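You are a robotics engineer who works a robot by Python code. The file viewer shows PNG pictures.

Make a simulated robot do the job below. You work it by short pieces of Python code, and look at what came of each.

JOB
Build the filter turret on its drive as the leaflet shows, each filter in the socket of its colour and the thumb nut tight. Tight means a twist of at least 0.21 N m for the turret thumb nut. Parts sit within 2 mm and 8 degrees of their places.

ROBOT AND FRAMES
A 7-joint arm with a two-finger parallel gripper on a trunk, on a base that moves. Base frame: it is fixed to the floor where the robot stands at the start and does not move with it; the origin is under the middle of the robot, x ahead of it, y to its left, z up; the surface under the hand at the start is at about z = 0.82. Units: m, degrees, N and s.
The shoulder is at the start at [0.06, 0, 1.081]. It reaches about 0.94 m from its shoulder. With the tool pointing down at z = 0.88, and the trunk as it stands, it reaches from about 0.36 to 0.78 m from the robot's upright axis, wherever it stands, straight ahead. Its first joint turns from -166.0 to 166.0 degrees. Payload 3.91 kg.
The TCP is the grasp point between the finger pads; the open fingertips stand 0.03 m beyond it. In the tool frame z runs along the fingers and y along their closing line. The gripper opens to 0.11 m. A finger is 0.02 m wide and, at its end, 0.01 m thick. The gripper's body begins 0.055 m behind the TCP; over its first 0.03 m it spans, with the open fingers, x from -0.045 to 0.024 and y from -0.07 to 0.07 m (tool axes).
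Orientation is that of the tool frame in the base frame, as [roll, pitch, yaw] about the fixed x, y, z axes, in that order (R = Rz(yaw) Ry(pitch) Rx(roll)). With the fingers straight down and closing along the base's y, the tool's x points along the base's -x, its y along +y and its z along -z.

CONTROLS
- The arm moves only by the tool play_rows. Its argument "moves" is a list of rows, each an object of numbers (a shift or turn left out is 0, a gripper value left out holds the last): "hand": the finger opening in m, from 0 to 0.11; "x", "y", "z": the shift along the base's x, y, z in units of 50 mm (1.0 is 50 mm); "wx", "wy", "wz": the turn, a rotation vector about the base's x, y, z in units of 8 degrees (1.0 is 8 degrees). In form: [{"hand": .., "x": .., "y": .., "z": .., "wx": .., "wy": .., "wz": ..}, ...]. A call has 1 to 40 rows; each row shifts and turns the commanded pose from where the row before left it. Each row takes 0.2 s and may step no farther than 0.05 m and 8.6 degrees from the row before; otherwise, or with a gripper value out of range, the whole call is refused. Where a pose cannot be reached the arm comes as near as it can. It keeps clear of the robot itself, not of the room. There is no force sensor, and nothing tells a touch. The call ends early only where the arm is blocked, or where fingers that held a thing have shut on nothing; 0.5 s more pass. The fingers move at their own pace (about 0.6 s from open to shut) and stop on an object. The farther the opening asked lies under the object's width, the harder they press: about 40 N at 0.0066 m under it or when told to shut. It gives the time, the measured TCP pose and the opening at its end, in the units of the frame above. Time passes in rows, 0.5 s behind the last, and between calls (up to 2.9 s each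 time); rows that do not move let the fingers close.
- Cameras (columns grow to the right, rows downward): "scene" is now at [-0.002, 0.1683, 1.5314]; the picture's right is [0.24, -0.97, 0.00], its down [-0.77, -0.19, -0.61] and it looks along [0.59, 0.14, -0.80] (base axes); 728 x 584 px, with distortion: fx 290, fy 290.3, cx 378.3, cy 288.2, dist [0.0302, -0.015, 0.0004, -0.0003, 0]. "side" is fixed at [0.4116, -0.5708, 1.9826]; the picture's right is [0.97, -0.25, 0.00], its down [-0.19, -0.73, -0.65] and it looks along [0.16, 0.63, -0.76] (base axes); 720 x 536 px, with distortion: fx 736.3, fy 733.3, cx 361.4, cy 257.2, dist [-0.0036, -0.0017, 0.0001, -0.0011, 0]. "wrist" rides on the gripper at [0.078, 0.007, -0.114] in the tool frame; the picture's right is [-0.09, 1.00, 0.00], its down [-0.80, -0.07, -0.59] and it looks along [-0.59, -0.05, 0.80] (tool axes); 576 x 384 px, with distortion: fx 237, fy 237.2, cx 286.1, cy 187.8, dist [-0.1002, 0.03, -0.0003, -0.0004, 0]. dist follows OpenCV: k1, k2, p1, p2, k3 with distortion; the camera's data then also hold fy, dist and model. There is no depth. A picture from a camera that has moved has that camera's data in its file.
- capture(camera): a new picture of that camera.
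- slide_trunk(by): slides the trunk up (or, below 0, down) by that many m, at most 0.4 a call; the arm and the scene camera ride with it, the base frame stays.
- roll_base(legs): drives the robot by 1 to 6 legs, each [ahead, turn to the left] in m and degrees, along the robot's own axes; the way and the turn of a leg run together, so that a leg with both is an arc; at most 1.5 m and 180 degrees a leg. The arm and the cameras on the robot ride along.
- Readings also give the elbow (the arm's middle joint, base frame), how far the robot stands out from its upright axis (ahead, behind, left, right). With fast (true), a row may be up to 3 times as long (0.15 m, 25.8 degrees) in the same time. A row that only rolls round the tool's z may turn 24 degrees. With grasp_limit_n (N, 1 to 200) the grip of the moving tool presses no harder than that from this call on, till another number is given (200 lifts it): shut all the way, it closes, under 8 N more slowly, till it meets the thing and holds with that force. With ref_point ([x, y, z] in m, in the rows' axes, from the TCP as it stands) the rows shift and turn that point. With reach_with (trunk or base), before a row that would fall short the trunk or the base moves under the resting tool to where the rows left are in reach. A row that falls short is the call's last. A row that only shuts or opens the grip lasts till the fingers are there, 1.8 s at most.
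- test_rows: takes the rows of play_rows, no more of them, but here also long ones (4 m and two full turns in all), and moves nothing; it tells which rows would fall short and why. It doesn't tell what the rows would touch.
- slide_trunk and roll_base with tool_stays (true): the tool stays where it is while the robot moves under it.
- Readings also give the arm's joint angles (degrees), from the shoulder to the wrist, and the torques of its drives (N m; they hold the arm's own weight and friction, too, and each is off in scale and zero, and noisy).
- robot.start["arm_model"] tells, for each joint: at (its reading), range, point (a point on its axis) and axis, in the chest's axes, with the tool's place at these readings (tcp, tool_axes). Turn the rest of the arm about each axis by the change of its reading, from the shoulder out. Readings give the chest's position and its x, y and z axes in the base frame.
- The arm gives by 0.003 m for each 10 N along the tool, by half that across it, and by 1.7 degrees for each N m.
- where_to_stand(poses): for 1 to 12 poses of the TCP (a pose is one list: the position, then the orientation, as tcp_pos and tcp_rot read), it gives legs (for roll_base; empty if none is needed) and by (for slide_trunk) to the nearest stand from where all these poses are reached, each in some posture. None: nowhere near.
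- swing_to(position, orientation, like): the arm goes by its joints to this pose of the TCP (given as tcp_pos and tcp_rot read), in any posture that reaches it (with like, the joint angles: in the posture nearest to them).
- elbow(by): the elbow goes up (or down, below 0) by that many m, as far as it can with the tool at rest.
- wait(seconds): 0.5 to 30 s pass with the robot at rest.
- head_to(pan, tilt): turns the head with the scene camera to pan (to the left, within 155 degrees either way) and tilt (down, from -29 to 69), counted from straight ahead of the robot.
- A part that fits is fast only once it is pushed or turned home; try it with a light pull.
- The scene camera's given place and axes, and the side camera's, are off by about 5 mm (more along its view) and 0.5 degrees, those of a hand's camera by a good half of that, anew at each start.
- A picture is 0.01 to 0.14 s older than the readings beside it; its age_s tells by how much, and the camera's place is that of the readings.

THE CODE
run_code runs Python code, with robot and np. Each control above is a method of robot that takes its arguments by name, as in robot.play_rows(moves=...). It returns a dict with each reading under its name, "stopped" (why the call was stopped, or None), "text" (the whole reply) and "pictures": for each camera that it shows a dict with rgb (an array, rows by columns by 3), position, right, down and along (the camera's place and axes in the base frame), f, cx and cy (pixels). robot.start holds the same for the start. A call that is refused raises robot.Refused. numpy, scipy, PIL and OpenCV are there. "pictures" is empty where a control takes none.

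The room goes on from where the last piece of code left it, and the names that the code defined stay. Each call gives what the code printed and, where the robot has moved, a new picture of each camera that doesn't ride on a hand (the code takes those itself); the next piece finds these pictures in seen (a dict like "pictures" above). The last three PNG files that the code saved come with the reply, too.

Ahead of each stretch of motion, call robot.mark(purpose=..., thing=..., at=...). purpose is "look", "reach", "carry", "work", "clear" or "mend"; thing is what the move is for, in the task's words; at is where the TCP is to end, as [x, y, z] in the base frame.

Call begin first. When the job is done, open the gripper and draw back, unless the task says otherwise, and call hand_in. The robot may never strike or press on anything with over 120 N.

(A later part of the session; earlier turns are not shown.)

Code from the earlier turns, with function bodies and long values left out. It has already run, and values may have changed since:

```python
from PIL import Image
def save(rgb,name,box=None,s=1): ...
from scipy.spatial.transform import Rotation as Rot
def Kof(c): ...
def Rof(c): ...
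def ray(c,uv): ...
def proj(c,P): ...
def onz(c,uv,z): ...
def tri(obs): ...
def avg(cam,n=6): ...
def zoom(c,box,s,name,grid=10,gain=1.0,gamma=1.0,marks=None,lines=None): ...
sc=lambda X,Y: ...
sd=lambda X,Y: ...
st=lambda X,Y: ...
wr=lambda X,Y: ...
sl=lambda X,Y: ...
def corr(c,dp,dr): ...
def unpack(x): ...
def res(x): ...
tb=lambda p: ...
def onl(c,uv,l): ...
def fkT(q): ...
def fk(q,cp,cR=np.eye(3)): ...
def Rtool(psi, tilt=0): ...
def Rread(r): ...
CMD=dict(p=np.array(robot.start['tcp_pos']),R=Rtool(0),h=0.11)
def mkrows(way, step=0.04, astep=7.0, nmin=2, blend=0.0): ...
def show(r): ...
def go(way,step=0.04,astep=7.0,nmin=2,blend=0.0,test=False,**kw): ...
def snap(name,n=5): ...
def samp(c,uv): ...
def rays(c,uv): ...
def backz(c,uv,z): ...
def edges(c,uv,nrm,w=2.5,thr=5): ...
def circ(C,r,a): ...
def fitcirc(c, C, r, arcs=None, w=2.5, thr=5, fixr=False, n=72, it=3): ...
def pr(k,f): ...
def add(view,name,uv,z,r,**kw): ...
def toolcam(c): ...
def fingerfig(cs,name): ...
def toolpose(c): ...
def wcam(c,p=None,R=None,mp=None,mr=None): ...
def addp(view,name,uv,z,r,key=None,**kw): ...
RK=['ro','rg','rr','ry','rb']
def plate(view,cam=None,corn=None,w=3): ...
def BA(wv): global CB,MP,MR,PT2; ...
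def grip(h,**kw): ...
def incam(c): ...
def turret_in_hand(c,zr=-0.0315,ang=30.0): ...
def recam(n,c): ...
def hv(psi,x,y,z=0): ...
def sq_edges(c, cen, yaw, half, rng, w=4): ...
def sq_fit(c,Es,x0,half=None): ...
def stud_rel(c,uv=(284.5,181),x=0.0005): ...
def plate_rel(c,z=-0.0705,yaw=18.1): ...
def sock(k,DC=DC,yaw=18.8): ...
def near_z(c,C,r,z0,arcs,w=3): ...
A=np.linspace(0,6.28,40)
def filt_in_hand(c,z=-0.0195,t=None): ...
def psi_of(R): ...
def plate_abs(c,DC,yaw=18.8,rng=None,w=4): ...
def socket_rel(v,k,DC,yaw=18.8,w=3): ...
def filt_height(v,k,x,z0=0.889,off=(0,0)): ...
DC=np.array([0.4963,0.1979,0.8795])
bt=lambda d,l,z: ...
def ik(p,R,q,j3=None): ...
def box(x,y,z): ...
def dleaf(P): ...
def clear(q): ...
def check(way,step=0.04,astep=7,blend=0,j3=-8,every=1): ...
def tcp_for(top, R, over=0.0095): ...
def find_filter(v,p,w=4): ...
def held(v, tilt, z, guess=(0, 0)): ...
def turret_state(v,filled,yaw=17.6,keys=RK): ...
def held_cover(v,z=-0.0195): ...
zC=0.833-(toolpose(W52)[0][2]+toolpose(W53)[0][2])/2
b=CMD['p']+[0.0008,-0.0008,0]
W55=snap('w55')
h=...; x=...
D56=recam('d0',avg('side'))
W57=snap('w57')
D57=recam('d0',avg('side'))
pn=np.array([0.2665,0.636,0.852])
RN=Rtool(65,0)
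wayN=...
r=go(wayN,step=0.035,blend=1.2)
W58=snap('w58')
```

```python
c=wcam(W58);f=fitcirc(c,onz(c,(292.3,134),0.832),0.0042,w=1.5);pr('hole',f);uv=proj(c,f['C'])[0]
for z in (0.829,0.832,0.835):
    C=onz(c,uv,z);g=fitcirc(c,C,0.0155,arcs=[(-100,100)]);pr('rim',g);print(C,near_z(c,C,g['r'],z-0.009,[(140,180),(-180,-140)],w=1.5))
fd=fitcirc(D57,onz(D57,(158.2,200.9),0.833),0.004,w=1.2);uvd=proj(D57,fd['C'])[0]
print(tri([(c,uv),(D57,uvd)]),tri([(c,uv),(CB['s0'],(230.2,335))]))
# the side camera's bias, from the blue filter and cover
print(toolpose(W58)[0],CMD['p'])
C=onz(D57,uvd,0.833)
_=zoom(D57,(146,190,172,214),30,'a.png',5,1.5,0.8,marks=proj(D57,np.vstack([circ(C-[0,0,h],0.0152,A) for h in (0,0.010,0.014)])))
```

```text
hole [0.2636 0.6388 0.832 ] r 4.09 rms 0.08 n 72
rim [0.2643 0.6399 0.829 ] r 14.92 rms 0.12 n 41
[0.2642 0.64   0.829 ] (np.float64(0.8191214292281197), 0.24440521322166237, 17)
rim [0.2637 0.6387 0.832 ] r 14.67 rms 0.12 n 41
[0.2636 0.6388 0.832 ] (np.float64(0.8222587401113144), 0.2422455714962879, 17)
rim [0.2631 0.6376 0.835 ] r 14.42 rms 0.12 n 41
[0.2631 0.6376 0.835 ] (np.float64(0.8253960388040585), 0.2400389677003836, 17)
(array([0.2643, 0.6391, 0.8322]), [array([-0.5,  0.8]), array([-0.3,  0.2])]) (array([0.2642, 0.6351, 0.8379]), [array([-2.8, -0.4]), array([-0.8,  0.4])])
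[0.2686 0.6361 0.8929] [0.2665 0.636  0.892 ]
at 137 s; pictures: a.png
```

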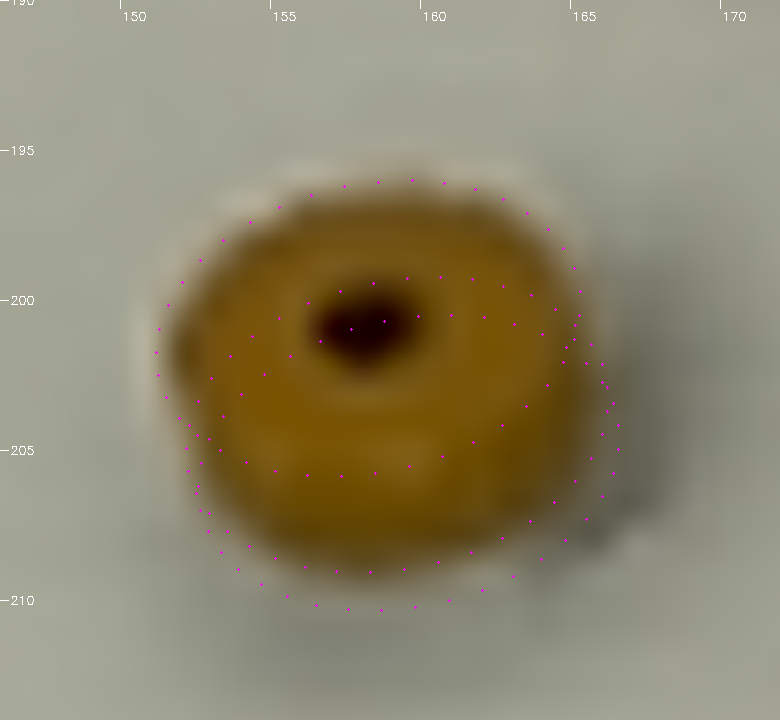

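```python
d=np.array([0.264,0.6394,0.8512])-toolpose(W58)[0]
r=go([(CMD['p']+[d[0],d[1],-0.018],None,0.042),(CMD['p']+d,None,None)],step=0.016)
W59=snap('w59')
def held_nut(v,z=-0.0205,quiet=False):
    t=incam(v);f=fitcirc(t,[0,0,z],0.0042,w=3);
    if not quiet: pr('nut hole',f)
    try:
        g=fitcirc(t,f['C'],0.0149,arcs=[(-100,100)] if v['open']>0.033 else [(-60,60)],thr=3)
        if not quiet: pr('nut rim',g)
    except Exception as e: pass
    return f['C']
for z in(-0.019,-0.0205,-0.022): held_nut(W59,z)
c2=wcam(W59);print(toolpose(W59)[0])
for z in (0.828,0.830,0.832): print([ (lambda g:(g['C'],round(g['r']*1000,2)))(fitcirc(cc,onz(cc,u,z),0.0149,arcs=[(-100,100)])) for cc,u in ((c,uv),(c2,proj(incam(W59),held_nut(W59,quiet=True))[0]))])
_=zoom(W59,(235,110,335,200),9,'a.png',10,1.5,0.8)
```

```text
t 138.1 stop None tcp [0.2614, 0.6397, 0.8524] [180.0, -0.3, -115.0] open 0.0417 | err mm [-0.5  0.4  2.1] deg [-0.27  0.13 -0.  ]
   q [-53.8, 47.5, 0.2, 119.5, -0.8, 13.2, 3.9] tau [0.22, -19.56, 0.56, -2.65, -0.06, 0.04, 0.01] chest [0.0474, 0.2327, 1.1611]
   cam in tool [ 0.0784  0.0059 -0.1131] [-0.0896  0.0005 -0.5944]
nut hole [-0.0004 -0.0013 -0.019 ] r 4.21 rms 0.06 n 72
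nut rim [-0.0003 -0.0012 -0.019 ] r 14.86 rms 0.15 n 41
nut hole [ 0.0005 -0.0014 -0.0205] r 4.25 rms 0.06 n 72
nut rim [ 0.0006 -0.0013 -0.0205] r 15.03 rms 0.15 n 41
nut hole [ 0.0013 -0.0014 -0.022 ] r 4.30 rms 0.06 n 72
nut rim [ 0.0014 -0.0014 -0.022 ] r 15.19 rms 0.15 n 41
[0.2622 0.6392 0.8523]
[(array([0.2645, 0.6403, 0.828 ]), np.float64(15.0)), (array([0.2647, 0.6409, 0.828 ]), np.float64(15.45))]
[(array([0.2641, 0.6395, 0.83  ]), np.float64(14.84)), (array([0.2641, 0.6399, 0.83  ]), np.float64(15.22))]
[(array([0.2637, 0.6387, 0.832 ]), np.float64(14.67)), (array([0.2635, 0.6389, 0.832 ]), np.float64(15.0))]
at 138 s; pictures: scene, side, a.png
```

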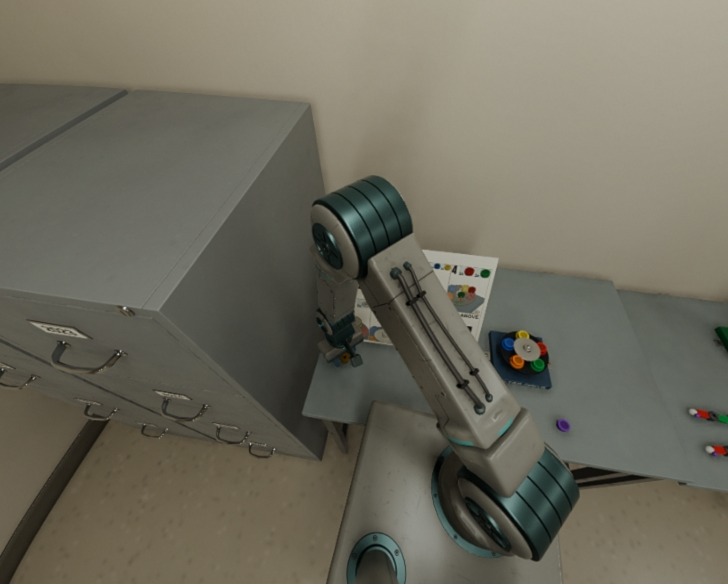

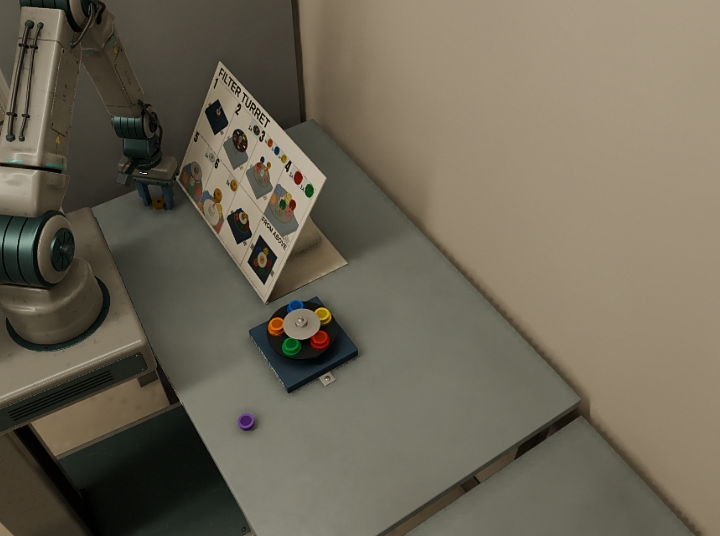

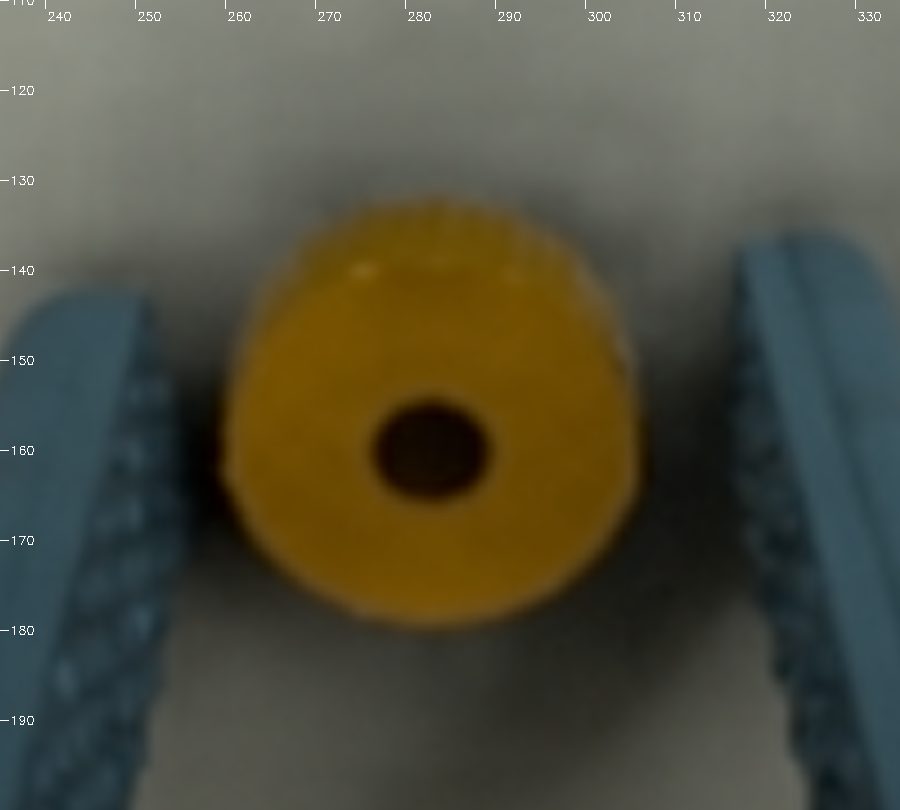

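```python
d=hv(65,0.0004,-0.0014,-0.0007)
r=robot.play_rows(moves=[dict(x=d[0]/.05,y=d[1]/.05,z=d[2]/.05),dict(hand=0.0),dict()]);CMD['h']=0;CMD['p']=CMD['p']+d;show(r)
W60=snap('w60');zN=-0.0198;hN=held_nut(W60,zN);print(0.832-toolpose(W60)[0][2])
assert 0.026<r['opening']<0.032
PS=135;tN=DC-hv(PS,hN[0],hN[1]);tN[2]=0.954
wayN2=[(CMD['p']+[0,0,0.055],None,None),(bt(0.462,0.47,0.955),Rtool(70,0),None),(bt(0.492,0.30,0.98),Rtool(95,0),None),(bt(0.502,0.14,0.985),Rtool(120,0),None),(tN+[0,0,0.026],Rtool(PS,0),None),(tN,None,None)]
check(wayN2,step=0.024,astep=5,blend=1.3,every=3)
```

```text
t 139.0 stop None tcp [0.263, 0.6391, 0.8504] [-179.9, -0.3, -115.0] open 0.0287 | err mm [-0.3  0.1  0.8] deg [-0.31  0.04  0.  ]
   q [-53.7, 47.6, 0.1, 119.4, -0.8, 13.2, 3.9] tau [0.2, -19.24, 0.42, -3.08, -0.05, 0.12, 0.04] chest [0.0473, 0.2327, 1.1611]
   cam in tool [ 0.0771  0.0058 -0.1126] [-0.0887 -0.0008 -0.5951]
nut hole [ 0.0003 -0.     -0.0198] r 4.28 rms 0.06 n 72
nut rim [ 0.0009  0.     -0.0198] r 14.62 rms 0.10 n 25
-0.01804755087440124
0 [0.455 0.52  0.857] [-54  47   0 119   0  14   3] err 0.0 fing 0.030 maxd 0.527
3 [0.457 0.507 0.916] [-52  38   0 123   0  19   0] err 0.0 fing 0.056 maxd 0.529
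6 [0.465 0.455 0.955] [-46  30   1 129  -1  21 -10] err 0.0 fing 0.068 maxd 0.539
9 [0.476 0.388 0.967] [-35  25   3 135  -3  20 -28] err 0.0 fing 0.061 maxd 0.553
12 [0.488 0.32  0.977] [-22  22   4 138  -4  20 -48] err 0.0 fing 0.055 maxd 0.565
15 [0.495 0.251 0.982] [ -9  20   5 140  -5  19 -70] err 0.0 fing 0.052 maxd 0.570
18 [0.499 0.182 0.984] [  4  20   5 140  -5  20 -93] err 0.0 fing 0.050 maxd 0.573
21 [0.51  0.114 0.984] [  15   22    5  136   -5   22 -114] err 0.0 fing 0.048 maxd 0.586
24 [0.528 0.048 0.979] [  24   26    5  129   -5   25 -132] err 0.0 body 0.071 maxd 0.605
27 [0.534 0.027 0.954] [  24   31    3  127   -4   22 -138] err 0.0 body 0.076 maxd 0.611
every row is in reach
at 139 s; pictures: scene, side
```

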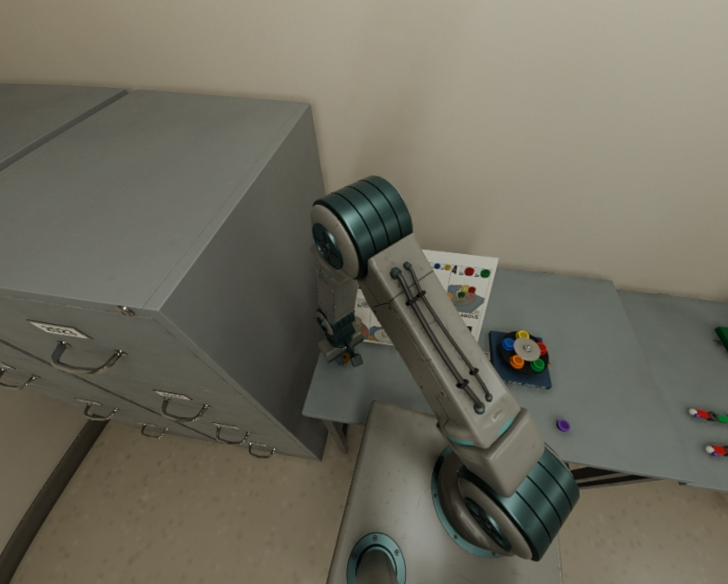

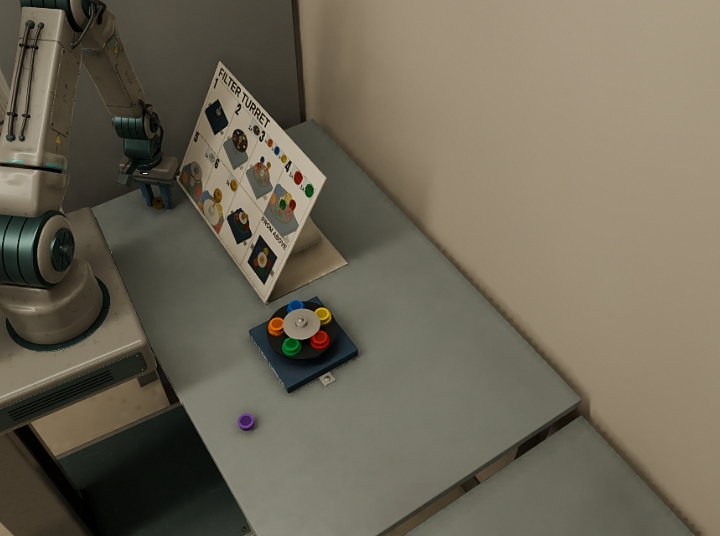

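```python
PS=155;tN=DC-hv(PS,hN[0],hN[1]);tN[2]=0.955
wayN2=[(CMD['p']+[0,0,0.055],None,None),(bt(0.462,0.47,0.955),Rtool(74,0),None),(bt(0.492,0.30,0.98),Rtool(105,0),None),(bt(0.502,0.14,0.985),Rtool(134,0),None),(tN+[0,0,0.026],Rtool(PS,0),None),(tN,None,None)]
robot.mark(purpose='carry',thing='thumb nut',at=[tN[0],tN[1],0.942])
r=go(wayN2,step=0.024,astep=5,blend=1.3)
W61=snap('w61');hN=held_nut(W61,zN);turret_state(W61,RK,19.6);print(toolpose(W61)[0]);print(r['text'])
_=zoom(W61,(150,0,420,220),5,'a.png',20,1.3,0.9)
```

```text
t 145.0 stop None tcp [0.4966, 0.1993, 0.9555] [-180.0, -0.3, -24.9] open 0.0287 | err mm [0.  1.5 0.5] deg [-0.13 -0.27  0.1 ]
   q [42.0, 32.7, 23.9, 127.3, -30.8, 25.2, -134.1] tau [-0.33, -16.96, 2.29, -3.71, -0.09, 0.05, 0.1] chest [0.0476, 0.2324, 1.1611]
   cam in tool [ 0.079   0.0082 -0.1123] [-0.0867  0.0018 -0.5924]
nut hole [ 0.0003 -0.     -0.0198] r 4.31 rms 0.10 n 54
nut rim [ 0.0008 -0.0001 -0.0198] r 14.65 rms 0.17 n 22
plate [0.4952 0.1992] yaw 18.85 ring z 0.8806 med 0.14 [(0, 31), (1, 42), (2, 42), (3, 30)]
hub off [-1.6351  1.173 ] 21
ro filled off mm [ 1.07 -0.03] R 43.0 yaw 19.2 rms 0.17 39
rg filled off mm [ 0.64 -0.26] R 43.9 yaw 20.5 rms 0.25 64
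rr filled off mm [0.29 0.15] R 44.1 yaw 20.0 rms 0.19 56
ry filled off mm [ 0.18 -0.43] R 44.0 yaw 19.0 rms 0.23 63
rb filled off mm [ 0.38 -0.19] R 43.8 yaw 19.1 rms 0.06 30
[0.497  0.1988 0.9549]
time_s: 145.0
tcp_pos: [0.4966, 0.1993, 0.9555]
tcp_rot: [-180.0, -0.3, -24.9]
opening: 0.0287
joint angles: [42.0, 32.7, 23.9, 127.3, -30.8, 25.2, -134.1]
joint torques: [-0.33, -16.96, 2.29, -3.71, -0.09, 0.05, 0.1]
elbow: [0.3206, 0.1532, 1.463]
joints allow a turn about the tool's z of: [360.0, -70.0]
trunk travel left (down, up): [-0.606, 0.004]
robot x, y, heading: [0.0507, 0.2361, 14.2]
stands out: [0.507, 0.259, 0.26, 0.258]
chest position: [0.0476, 0.2324, 1.1611]
chest axes: [[0.9692, 0.2463, -0.0002], [-0.2463, 0.9692, 0.0001], [0.0002, -0.0001, 1.0]]
head pan, tilt: [13.6, 52.7]
at 145 s; pictures: scene, side, a.png
```

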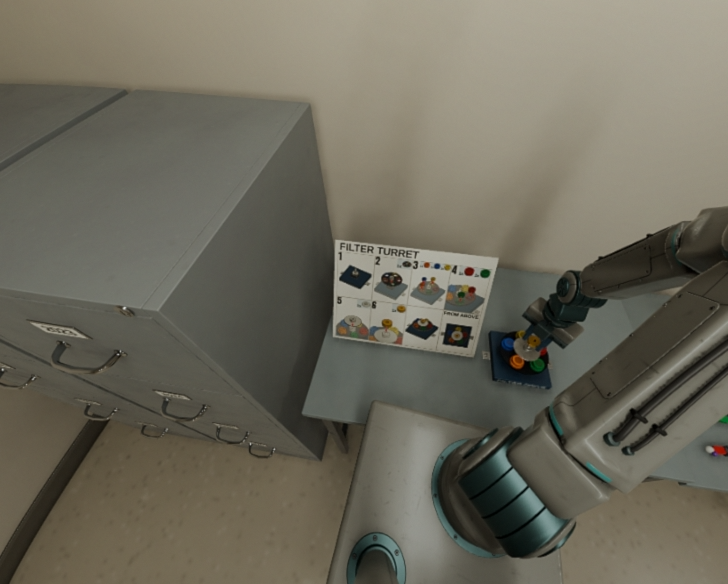

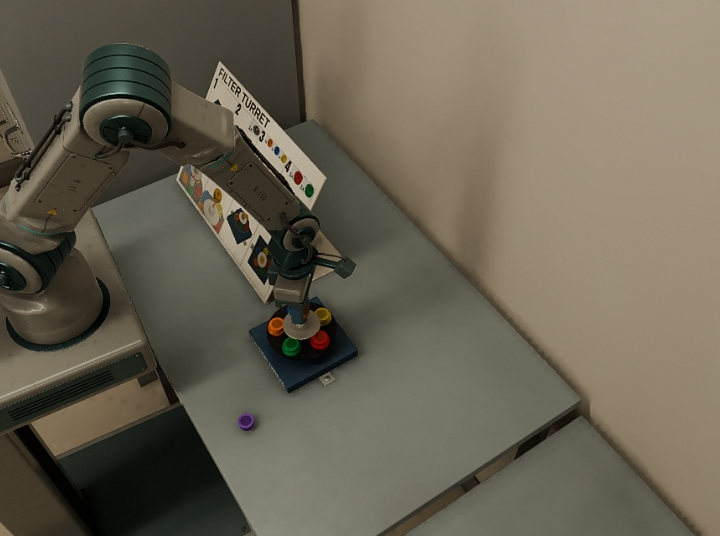

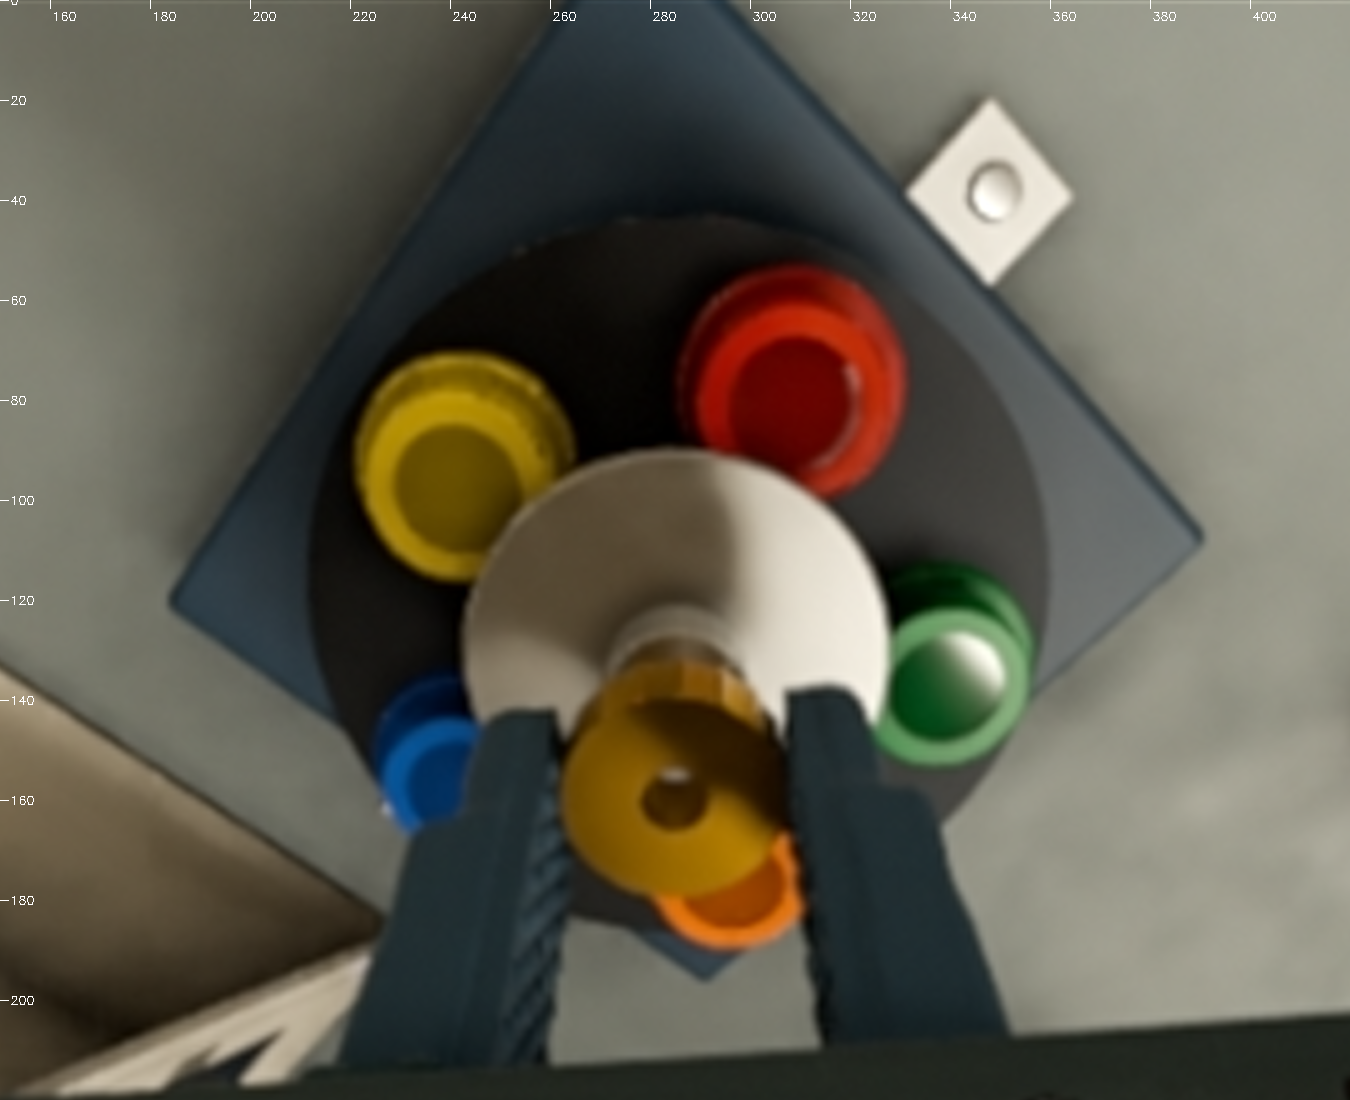

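```python
b=CMD['p']+[-0.0010,0.0001,0]
r=go([((b[0],b[1],0.950),None,None),((b[0],b[1],0.9405),None,None)],step=0.004)
def nut_state(name):
    v=snap(name);hn=held_nut(v,zN);c=wcam(v);x=plate_abs(c,DC);p,R=toolpose(v);psi=psi_of(R)
    C0=np.r_[x[:2],x[3]+0.0416];f=fitcirc(c,C0+[0,0,0.012],0.034,thr=3,arcs=[(80,180),(-180,-80)]);
    print('psi %.1f'%psi,'tcp over ring %.2f'%((p[2]-C0[2])*1000),'nut-plate',np.round((p+hv(psi,hn[0],hn[1])-C0)[:2]*1000,2),'cover',np.round((f['C']-C0)[:2]*1000,2),'r %.2f'%(f['r']*1000));return v
W62=nut_state('w62')
_=zoom(W62,(235,90,335,200),8,'a.png',10,1.3,0.9)
D62=recam('d0',avg('side'));a=zoom(D62,(275,295,330,345),14,None,10,1.6,0.8);S62=avg('scene');b_=zoom(S62,(505,325,545,361.4),19.25,None,10,1.6,0.8)
Image.fromarray(np.hstack([a,b_[:700]])).save('b.png')
```

```text
t 146.7 stop None tcp [0.4948, 0.1988, 0.942] [-179.8, -0.1, -24.9] open 0.0287 | err mm [-0.8  0.9  1.5] deg [ 0.14 -0.18  0.1 ]
   q [40.7, 34.4, 22.2, 127.5, -32.3, 23.2, -132.8] tau [1.13, -17.21, 1.12, -4.72, -0.33, 0.19, -0.01] chest [0.0476, 0.2328, 1.161]
   cam in tool [ 0.0793  0.0056 -0.1119] [-0.0884  0.0006 -0.5924]
nut hole [ 0.0006 -0.     -0.0198] r 4.15 rms 0.14 n 70
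nut rim [-0.0024  0.0007 -0.0198] r 17.85 rms 0.27 n 18
plate [0.4958 0.1995] yaw 18.77 ring z 0.8809 med 0.13 [(0, 26), (1, 39), (2, 41), (3, 28)]
psi 155.1 tcp over ring 60.31 nut-plate [-0.44  0.2 ] cover [ 2.06 -0.49] r 33.90
at 147 s; pictures: scene, side, a.png, b.png
```

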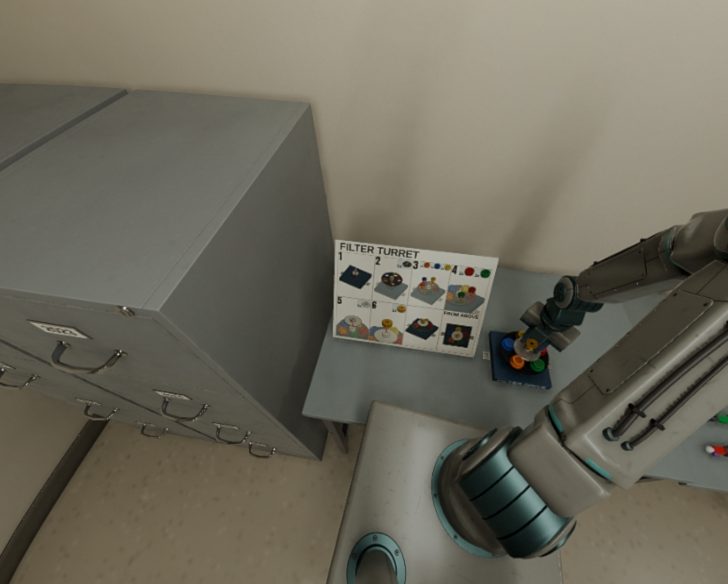

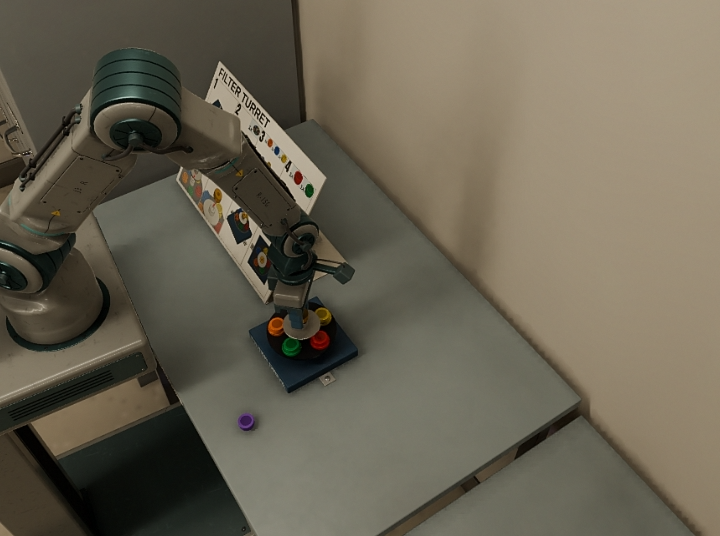

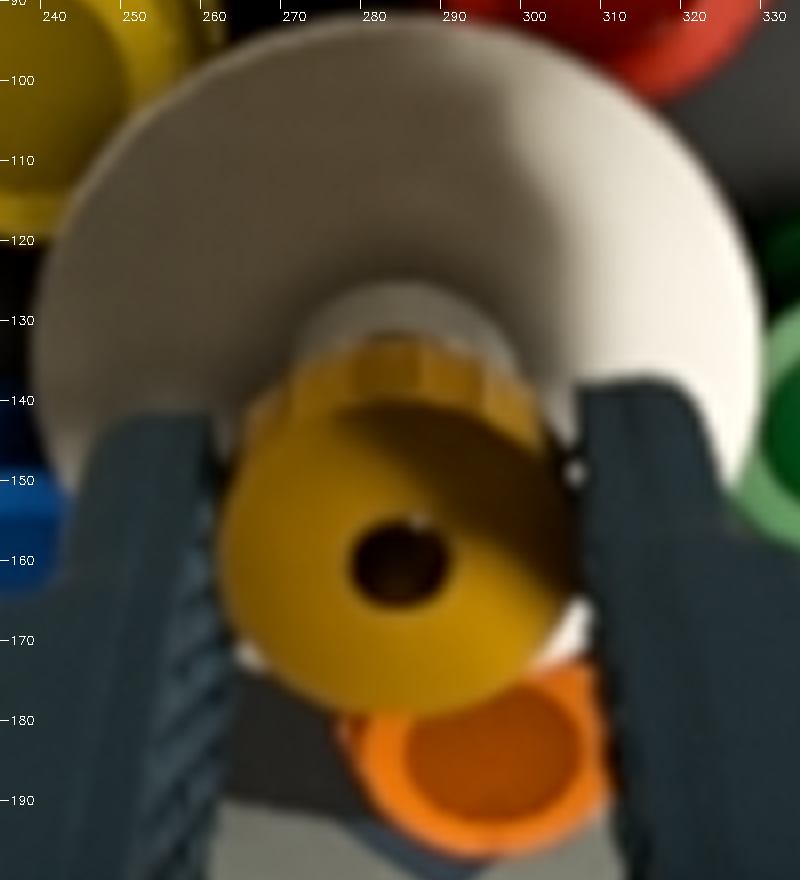

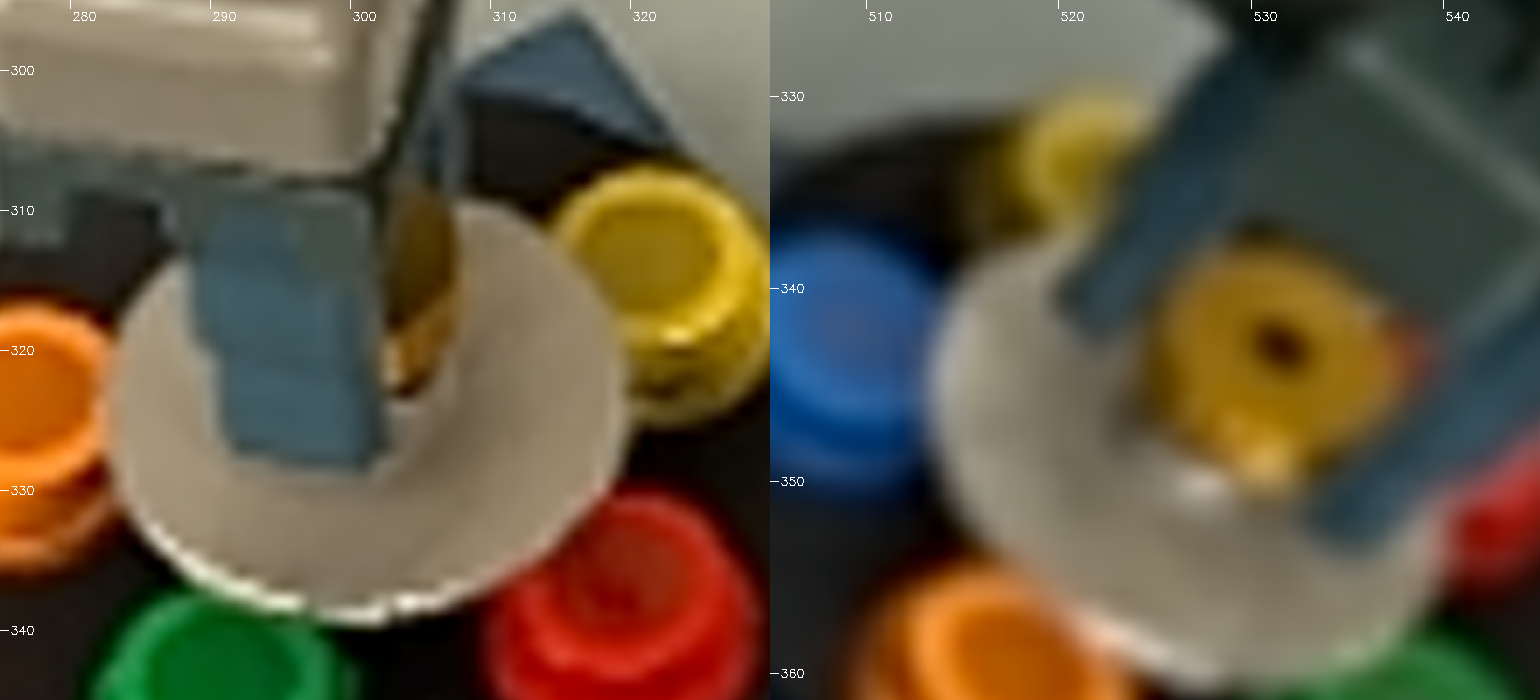

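```python
def roll(deg,dz=0.0,rate=16,pre=None,post=None,**kw):
    # deg>0: clockwise seen from above
    n=2
    while True:
        v=np.minimum(1,np.minimum(np.arange(1,n+1)-.2,np.arange(n,0,-1)-.2)/1.8)
        if v.sum()*rate>=abs(deg): break
        n+=1
    rows=list(pre or [])
    for k,f in enumerate(v/v.sum()):
        row=dict(wz=float(-deg*f/8))
        if dz: row['z']=float(dz*f/0.05)
        rows.append(row)
    rows+=list(post or [])
    if dz and rate>8.5: kw['fast']=True
    r=robot.play_rows(moves=rows,**kw)
    for w in rows:
        CMD['p']=CMD['p']+0.05*np.array([w.get(a,0) for a in 'xyz']);CMD['R']=Rot.from_euler('z',8*w.get('wz',0),degrees=True).as_matrix()@CMD['R'];CMD['h']=w.get('hand',CMD['h'])
    show(r)
    if r['stopped']: print(r['text'])
    print('  ',[l for l in r['text'].split('\n') if 'allow' in l]);return r
robot.mark(purpose='work',thing='thumb nut',at=[0.496,0.1985,0.936])
r=roll(150,pre=[dict(z=-0.035,x=0.006,wz=-0.4)])
W63=nut_state('w63')
_=zoom(W63,(235,90,335,200),8,'a.png',10,1.3,0.9)
```

```text
t 149.5 stop None tcp [0.496, 0.1995, 0.9403] [180.0, 0.2, -178.0] open 0.0283 | err mm [0.1 1.6 1.6] deg [ 0.01 -0.2   0.2 ]
   q [9.8, 33.4, -13.6, 127.2, 21.0, 21.4, -28.7] tau [0.83, -15.26, -1.19, -2.57, -0.1, 0.25, 0.11] chest [0.0475, 0.2329, 1.1613]
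   ["joints allow a turn about the tool's z of: [240.0, -220.0]"]
   cam in tool [ 0.0769  0.0054 -0.1131] [-0.0864 -0.0009 -0.5928]
nut hole [ 0.0007  0.0001 -0.0198] r 4.19 rms 0.12 n 72
nut rim [-0.0024 -0.0014 -0.0198] r 17.66 rms 0.31 n 16
plate [0.4965 0.1983] yaw 18.89 ring z 0.8798 med 0.08 [(0, 40), (1, 26), (2, 21), (3, 46)]
psi 2.0 tcp over ring 60.26 nut-plate [0.81 0.35] cover [0.12 0.02] r 33.94
at 149 s; pictures: scene, side, a.png
```

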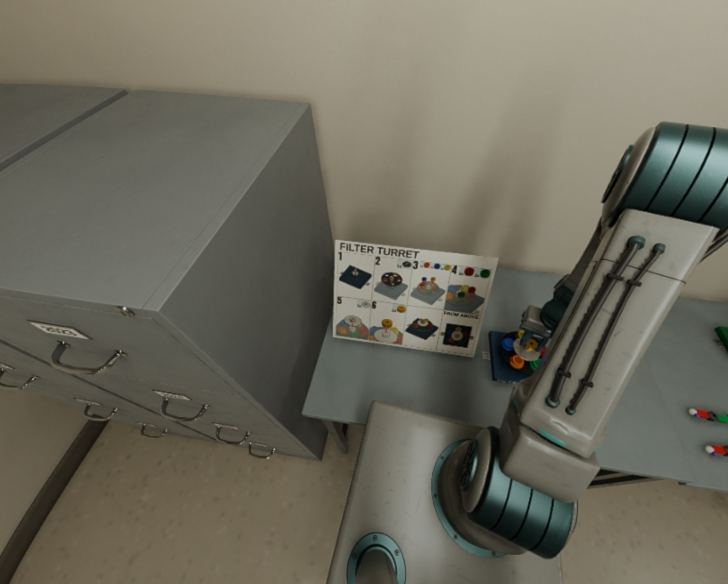

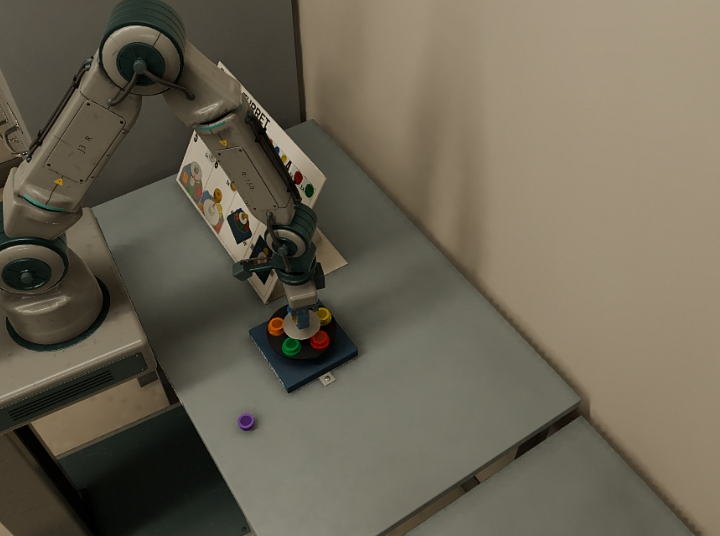

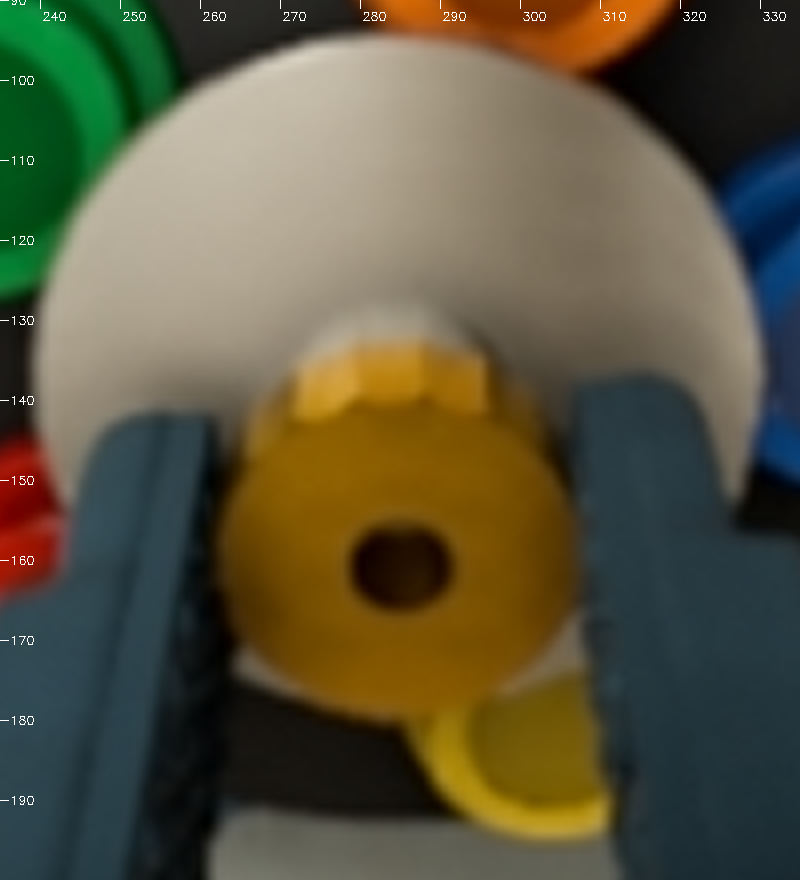

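```python
r=roll(190,pre=[dict(z=-0.02,wz=-0.4)])
W64=nut_state('w64')
_=zoom(W64,(235,90,335,200),8,'a.png',10,1.3,0.9)
def disc_fit(v):
    # height and centre from the turret's rim and the cover's rim
    c=wcam(v);p,R=toolpose(v);d=fitcirc(c,DC-[0,0,0.005],0.064,thr=2.5,n=180,w=3);k=fitcirc(c,DC+[0,0,0.0115],0.034,thr=3,n=120)
    hs=[(c['position'][2]-f['C'][2])*r0/f['r']-(c['position'][2]-p[2]) for f,r0 in((d,0.064),(k,0.034))]
    print('psi %.0f'%psi_of(R),'z %.4f'%p[2],'fk z %.4f'%fk(v['q'],np.array([0,0,1.1612]))[0][2],'over disc %.2f over cover %.2f'%(hs[0]*1000,hs[1]*1000),d['n'],k['n'],'disc',d['C'][:2],'cover',k['C'][:2])
for v in (W57,W61,W62,W63,W64): disc_fit(v)
```

```text
t 152.6 stop None tcp [0.4958, 0.1987, 0.94] [-179.9, 0.0, -11.5] open 0.0283 | err mm [-0.1  0.8  2.2] deg [ 0.1  -0.02 -0.1 ]
   q [-23.2, 48.7, -54.6, 127.2, 66.9, 41.8, 125.9] tau [0.65, -14.75, -5.83, -2.64, -0.04, -0.46, 0.0] chest [0.0472, 0.233, 1.1618]
   ["joints allow a turn about the tool's z of: [50.0, -360.0]"]
   cam in tool [ 0.0791  0.0058 -0.1121] [-0.0893 -0.0017 -0.592 ]
nut hole [ 0.0006  0.0001 -0.0198] r 4.07 rms 0.06 n 72
nut rim [-0.0038  0.0003 -0.0198] r 19.47 rms 0.19 n 15
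plate [0.4964 0.1995] yaw 18.72 ring z 0.8800 med 0.14 [(0, 27), (1, 41), (2, 37), (3, 23)]
psi 168.4 tcp over ring 59.24 nut-plate [-0.46 -0.  ] cover [ 2.28 -0.38] r 33.76
psi 10 z 0.9696 fk z 0.9704 over disc 96.29 over cover 77.81 129 117 disc [0.4957 0.1984] cover [0.4971 0.1982]
psi 155 z 0.9549 fk z 0.9554 over disc 80.87 over cover 62.59 121 74 disc [0.4958 0.1992] cover [0.4965 0.1992]
psi 155 z 0.9412 fk z 0.9417 over disc 66.90 over cover 48.09 118 82 disc [0.4964 0.1995] cover [0.4969 0.1996]
psi 2 z 0.9401 fk z 0.9404 over disc 66.39 over cover 47.45 129 90 disc [0.4958 0.1987] cover [0.4974 0.1983]
psi 168 z 0.9392 fk z 0.9396 over disc 65.50 over cover 46.91 120 79 disc [0.4972 0.1994] cover [0.4977 0.1994]
at 153 s; pictures: scene, side, a.png
```

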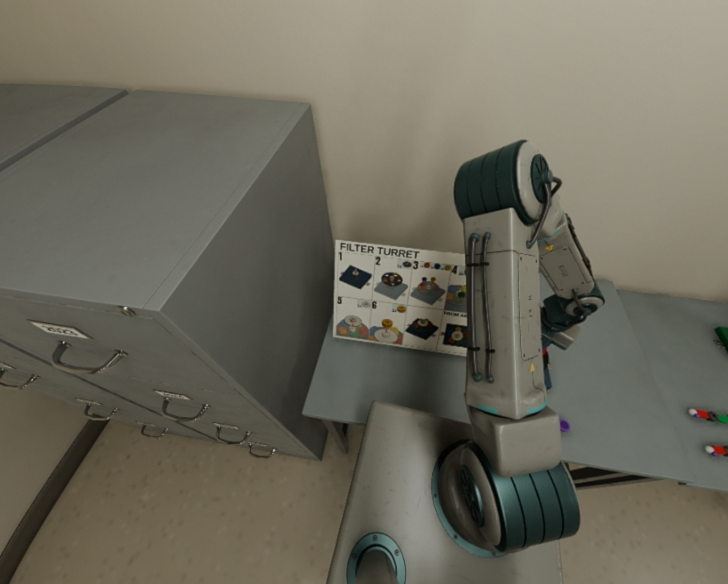

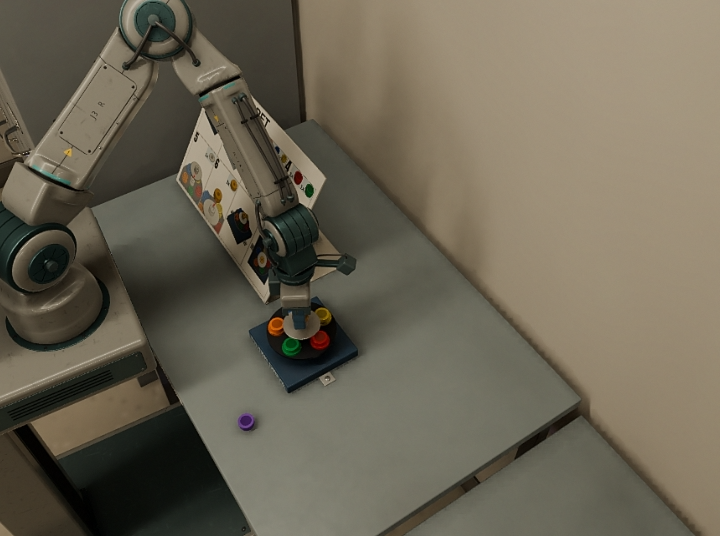

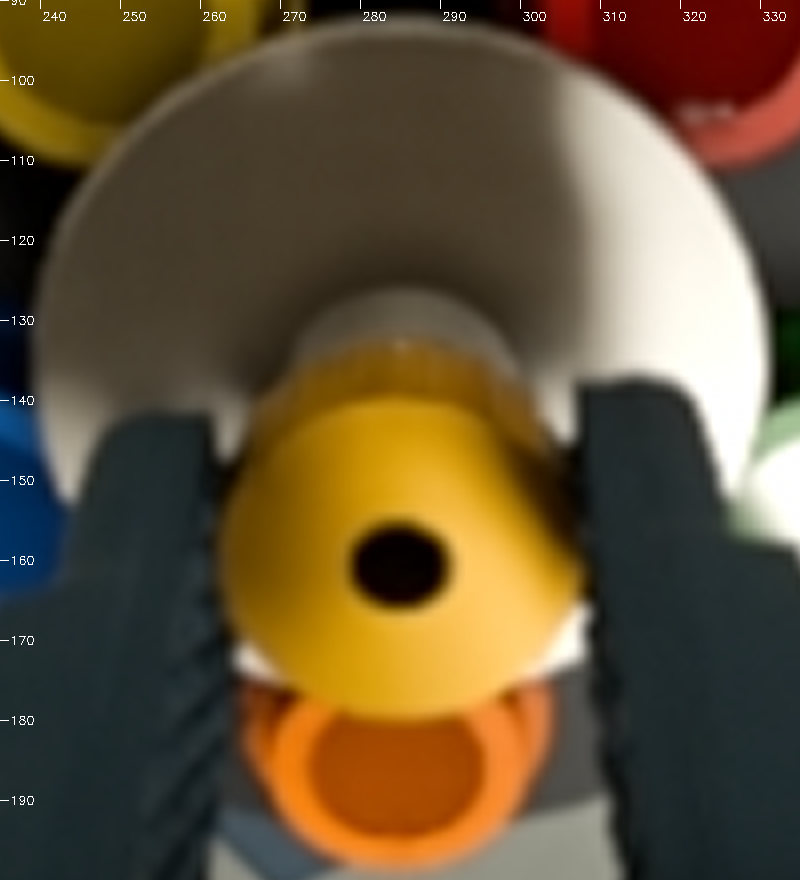

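```python
r=roll(-360,rate=23,pre=[dict(hand=0.038,z=0.022),dict()])
W65=snap('w65');hn=held_nut(W65,zN);disc_fit(W65)
_=zoom(W65,(235,90,335,200),8,'a.png',10,1.3,0.9)
```

```text
t 156.7 stop None tcp [0.4956, 0.1975, 0.9393] [-179.9, 0.1, -10.9] open 0.0382 | err mm [-0.3 -0.4  0.5] deg [0.12 0.08 0.5 ]
   q [43.8, 35.7, 25.8, 127.0, -37.0, 24.8, -142.8] tau [0.01, -16.51, 2.73, -3.91, -0.11, 0.2, 0.08] chest [0.0475, 0.2321, 1.1619]
   ["joints allow a turn about the tool's z of: [360.0, -60.0]"]
   cam in tool [ 0.0789  0.0074 -0.1136] [-0.0883 -0.0005 -0.5929]
nut hole [ 0.0013 -0.0014 -0.0198] r 4.10 rms 0.06 n 72
nut rim [ 0.0015 -0.0013 -0.0198] r 14.73 rms 0.23 n 35
psi 169 z 0.9393 fk z 0.9397 over disc 65.73 over cover 46.60 113 78 disc [0.4964 0.1988] cover [0.4968 0.1988]
at 157 s; pictures: scene, side, a.png
```

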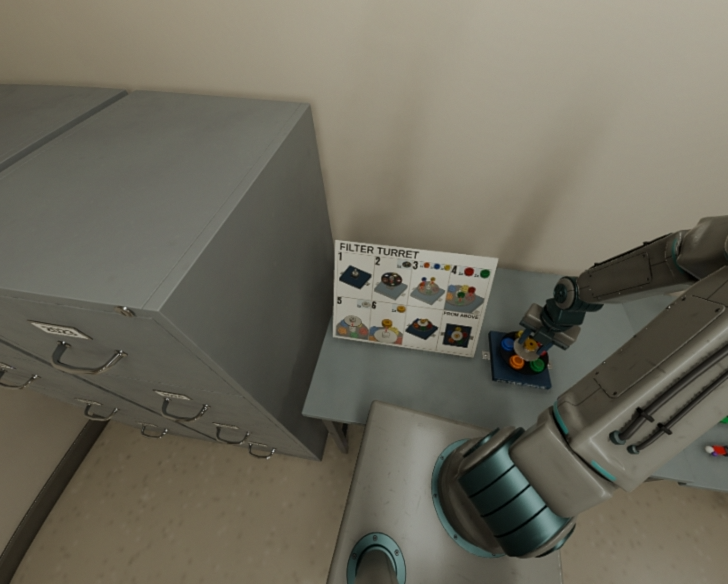

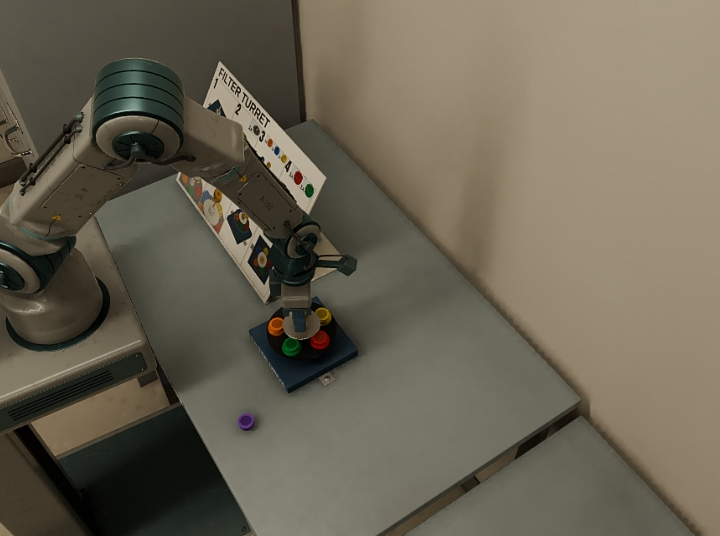

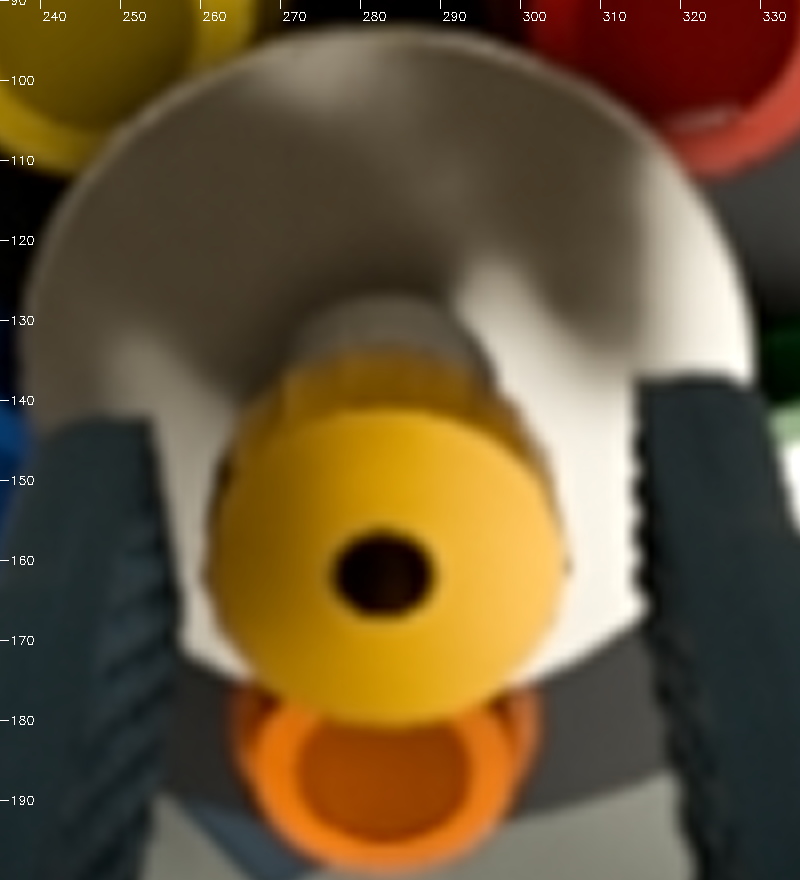

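```python
def regrip_rows(v,gain=0.85,dz=-0.0006):
    hn=held_nut(v,zN,True);d=hv(psi_of(CMD['R']),(hn[0]-0.0004)*gain,hn[1]*gain);print('   centring mm',np.round(d*1000,2))
    assert np.linalg.norm(d)<0.003
    pre=[dict(x=float(d[0]/.05),y=float(d[1]/.05))] if np.linalg.norm(d)>0.0006 else []
    return pre+[dict(hand=0.0),dict(z=dz/.05,wz=-0.5)]
r=roll(356,rate=19,pre=regrip_rows(W65),grasp_limit_n=16)
W66=snap('w66');held_nut(W66,zN);disc_fit(W66)
_=zoom(W66,(235,90,335,200),8,'a.png',10,1.3,0.9)
```

```text
centring mm [-0.54  1.29  0.  ]
t 162.0 stop None tcp [0.4945, 0.1997, 0.9381] [-179.9, 0.1, -11.7] open 0.0288 | err mm [-0.8  0.6 -0.1] deg [ 0.12  0.08 -0.3 ]
   q [-23.6, 49.2, -55.0, 127.3, 67.5, 42.2, 125.7] tau [0.47, -17.16, -5.33, -4.28, 0.2, -0.23, 0.04] chest [0.0472, 0.2326, 1.1617]
   ["joints allow a turn about the tool's z of: [50.0, -360.0]"]
   cam in tool [ 0.0786  0.0071 -0.1123] [-0.0874 -0.0021 -0.5919]
nut hole [ 0.0002  0.0001 -0.0198] r 4.09 rms 0.06 n 72
nut rim [ 0.0012  0.     -0.0198] r 14.08 rms 0.18 n 17
psi 168 z 0.9375 fk z 0.9384 over disc 64.15 over cover 45.34 115 80 disc [0.4961 0.1996] cover [0.4966 0.1996]
at 162 s; pictures: scene, side, a.png
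```

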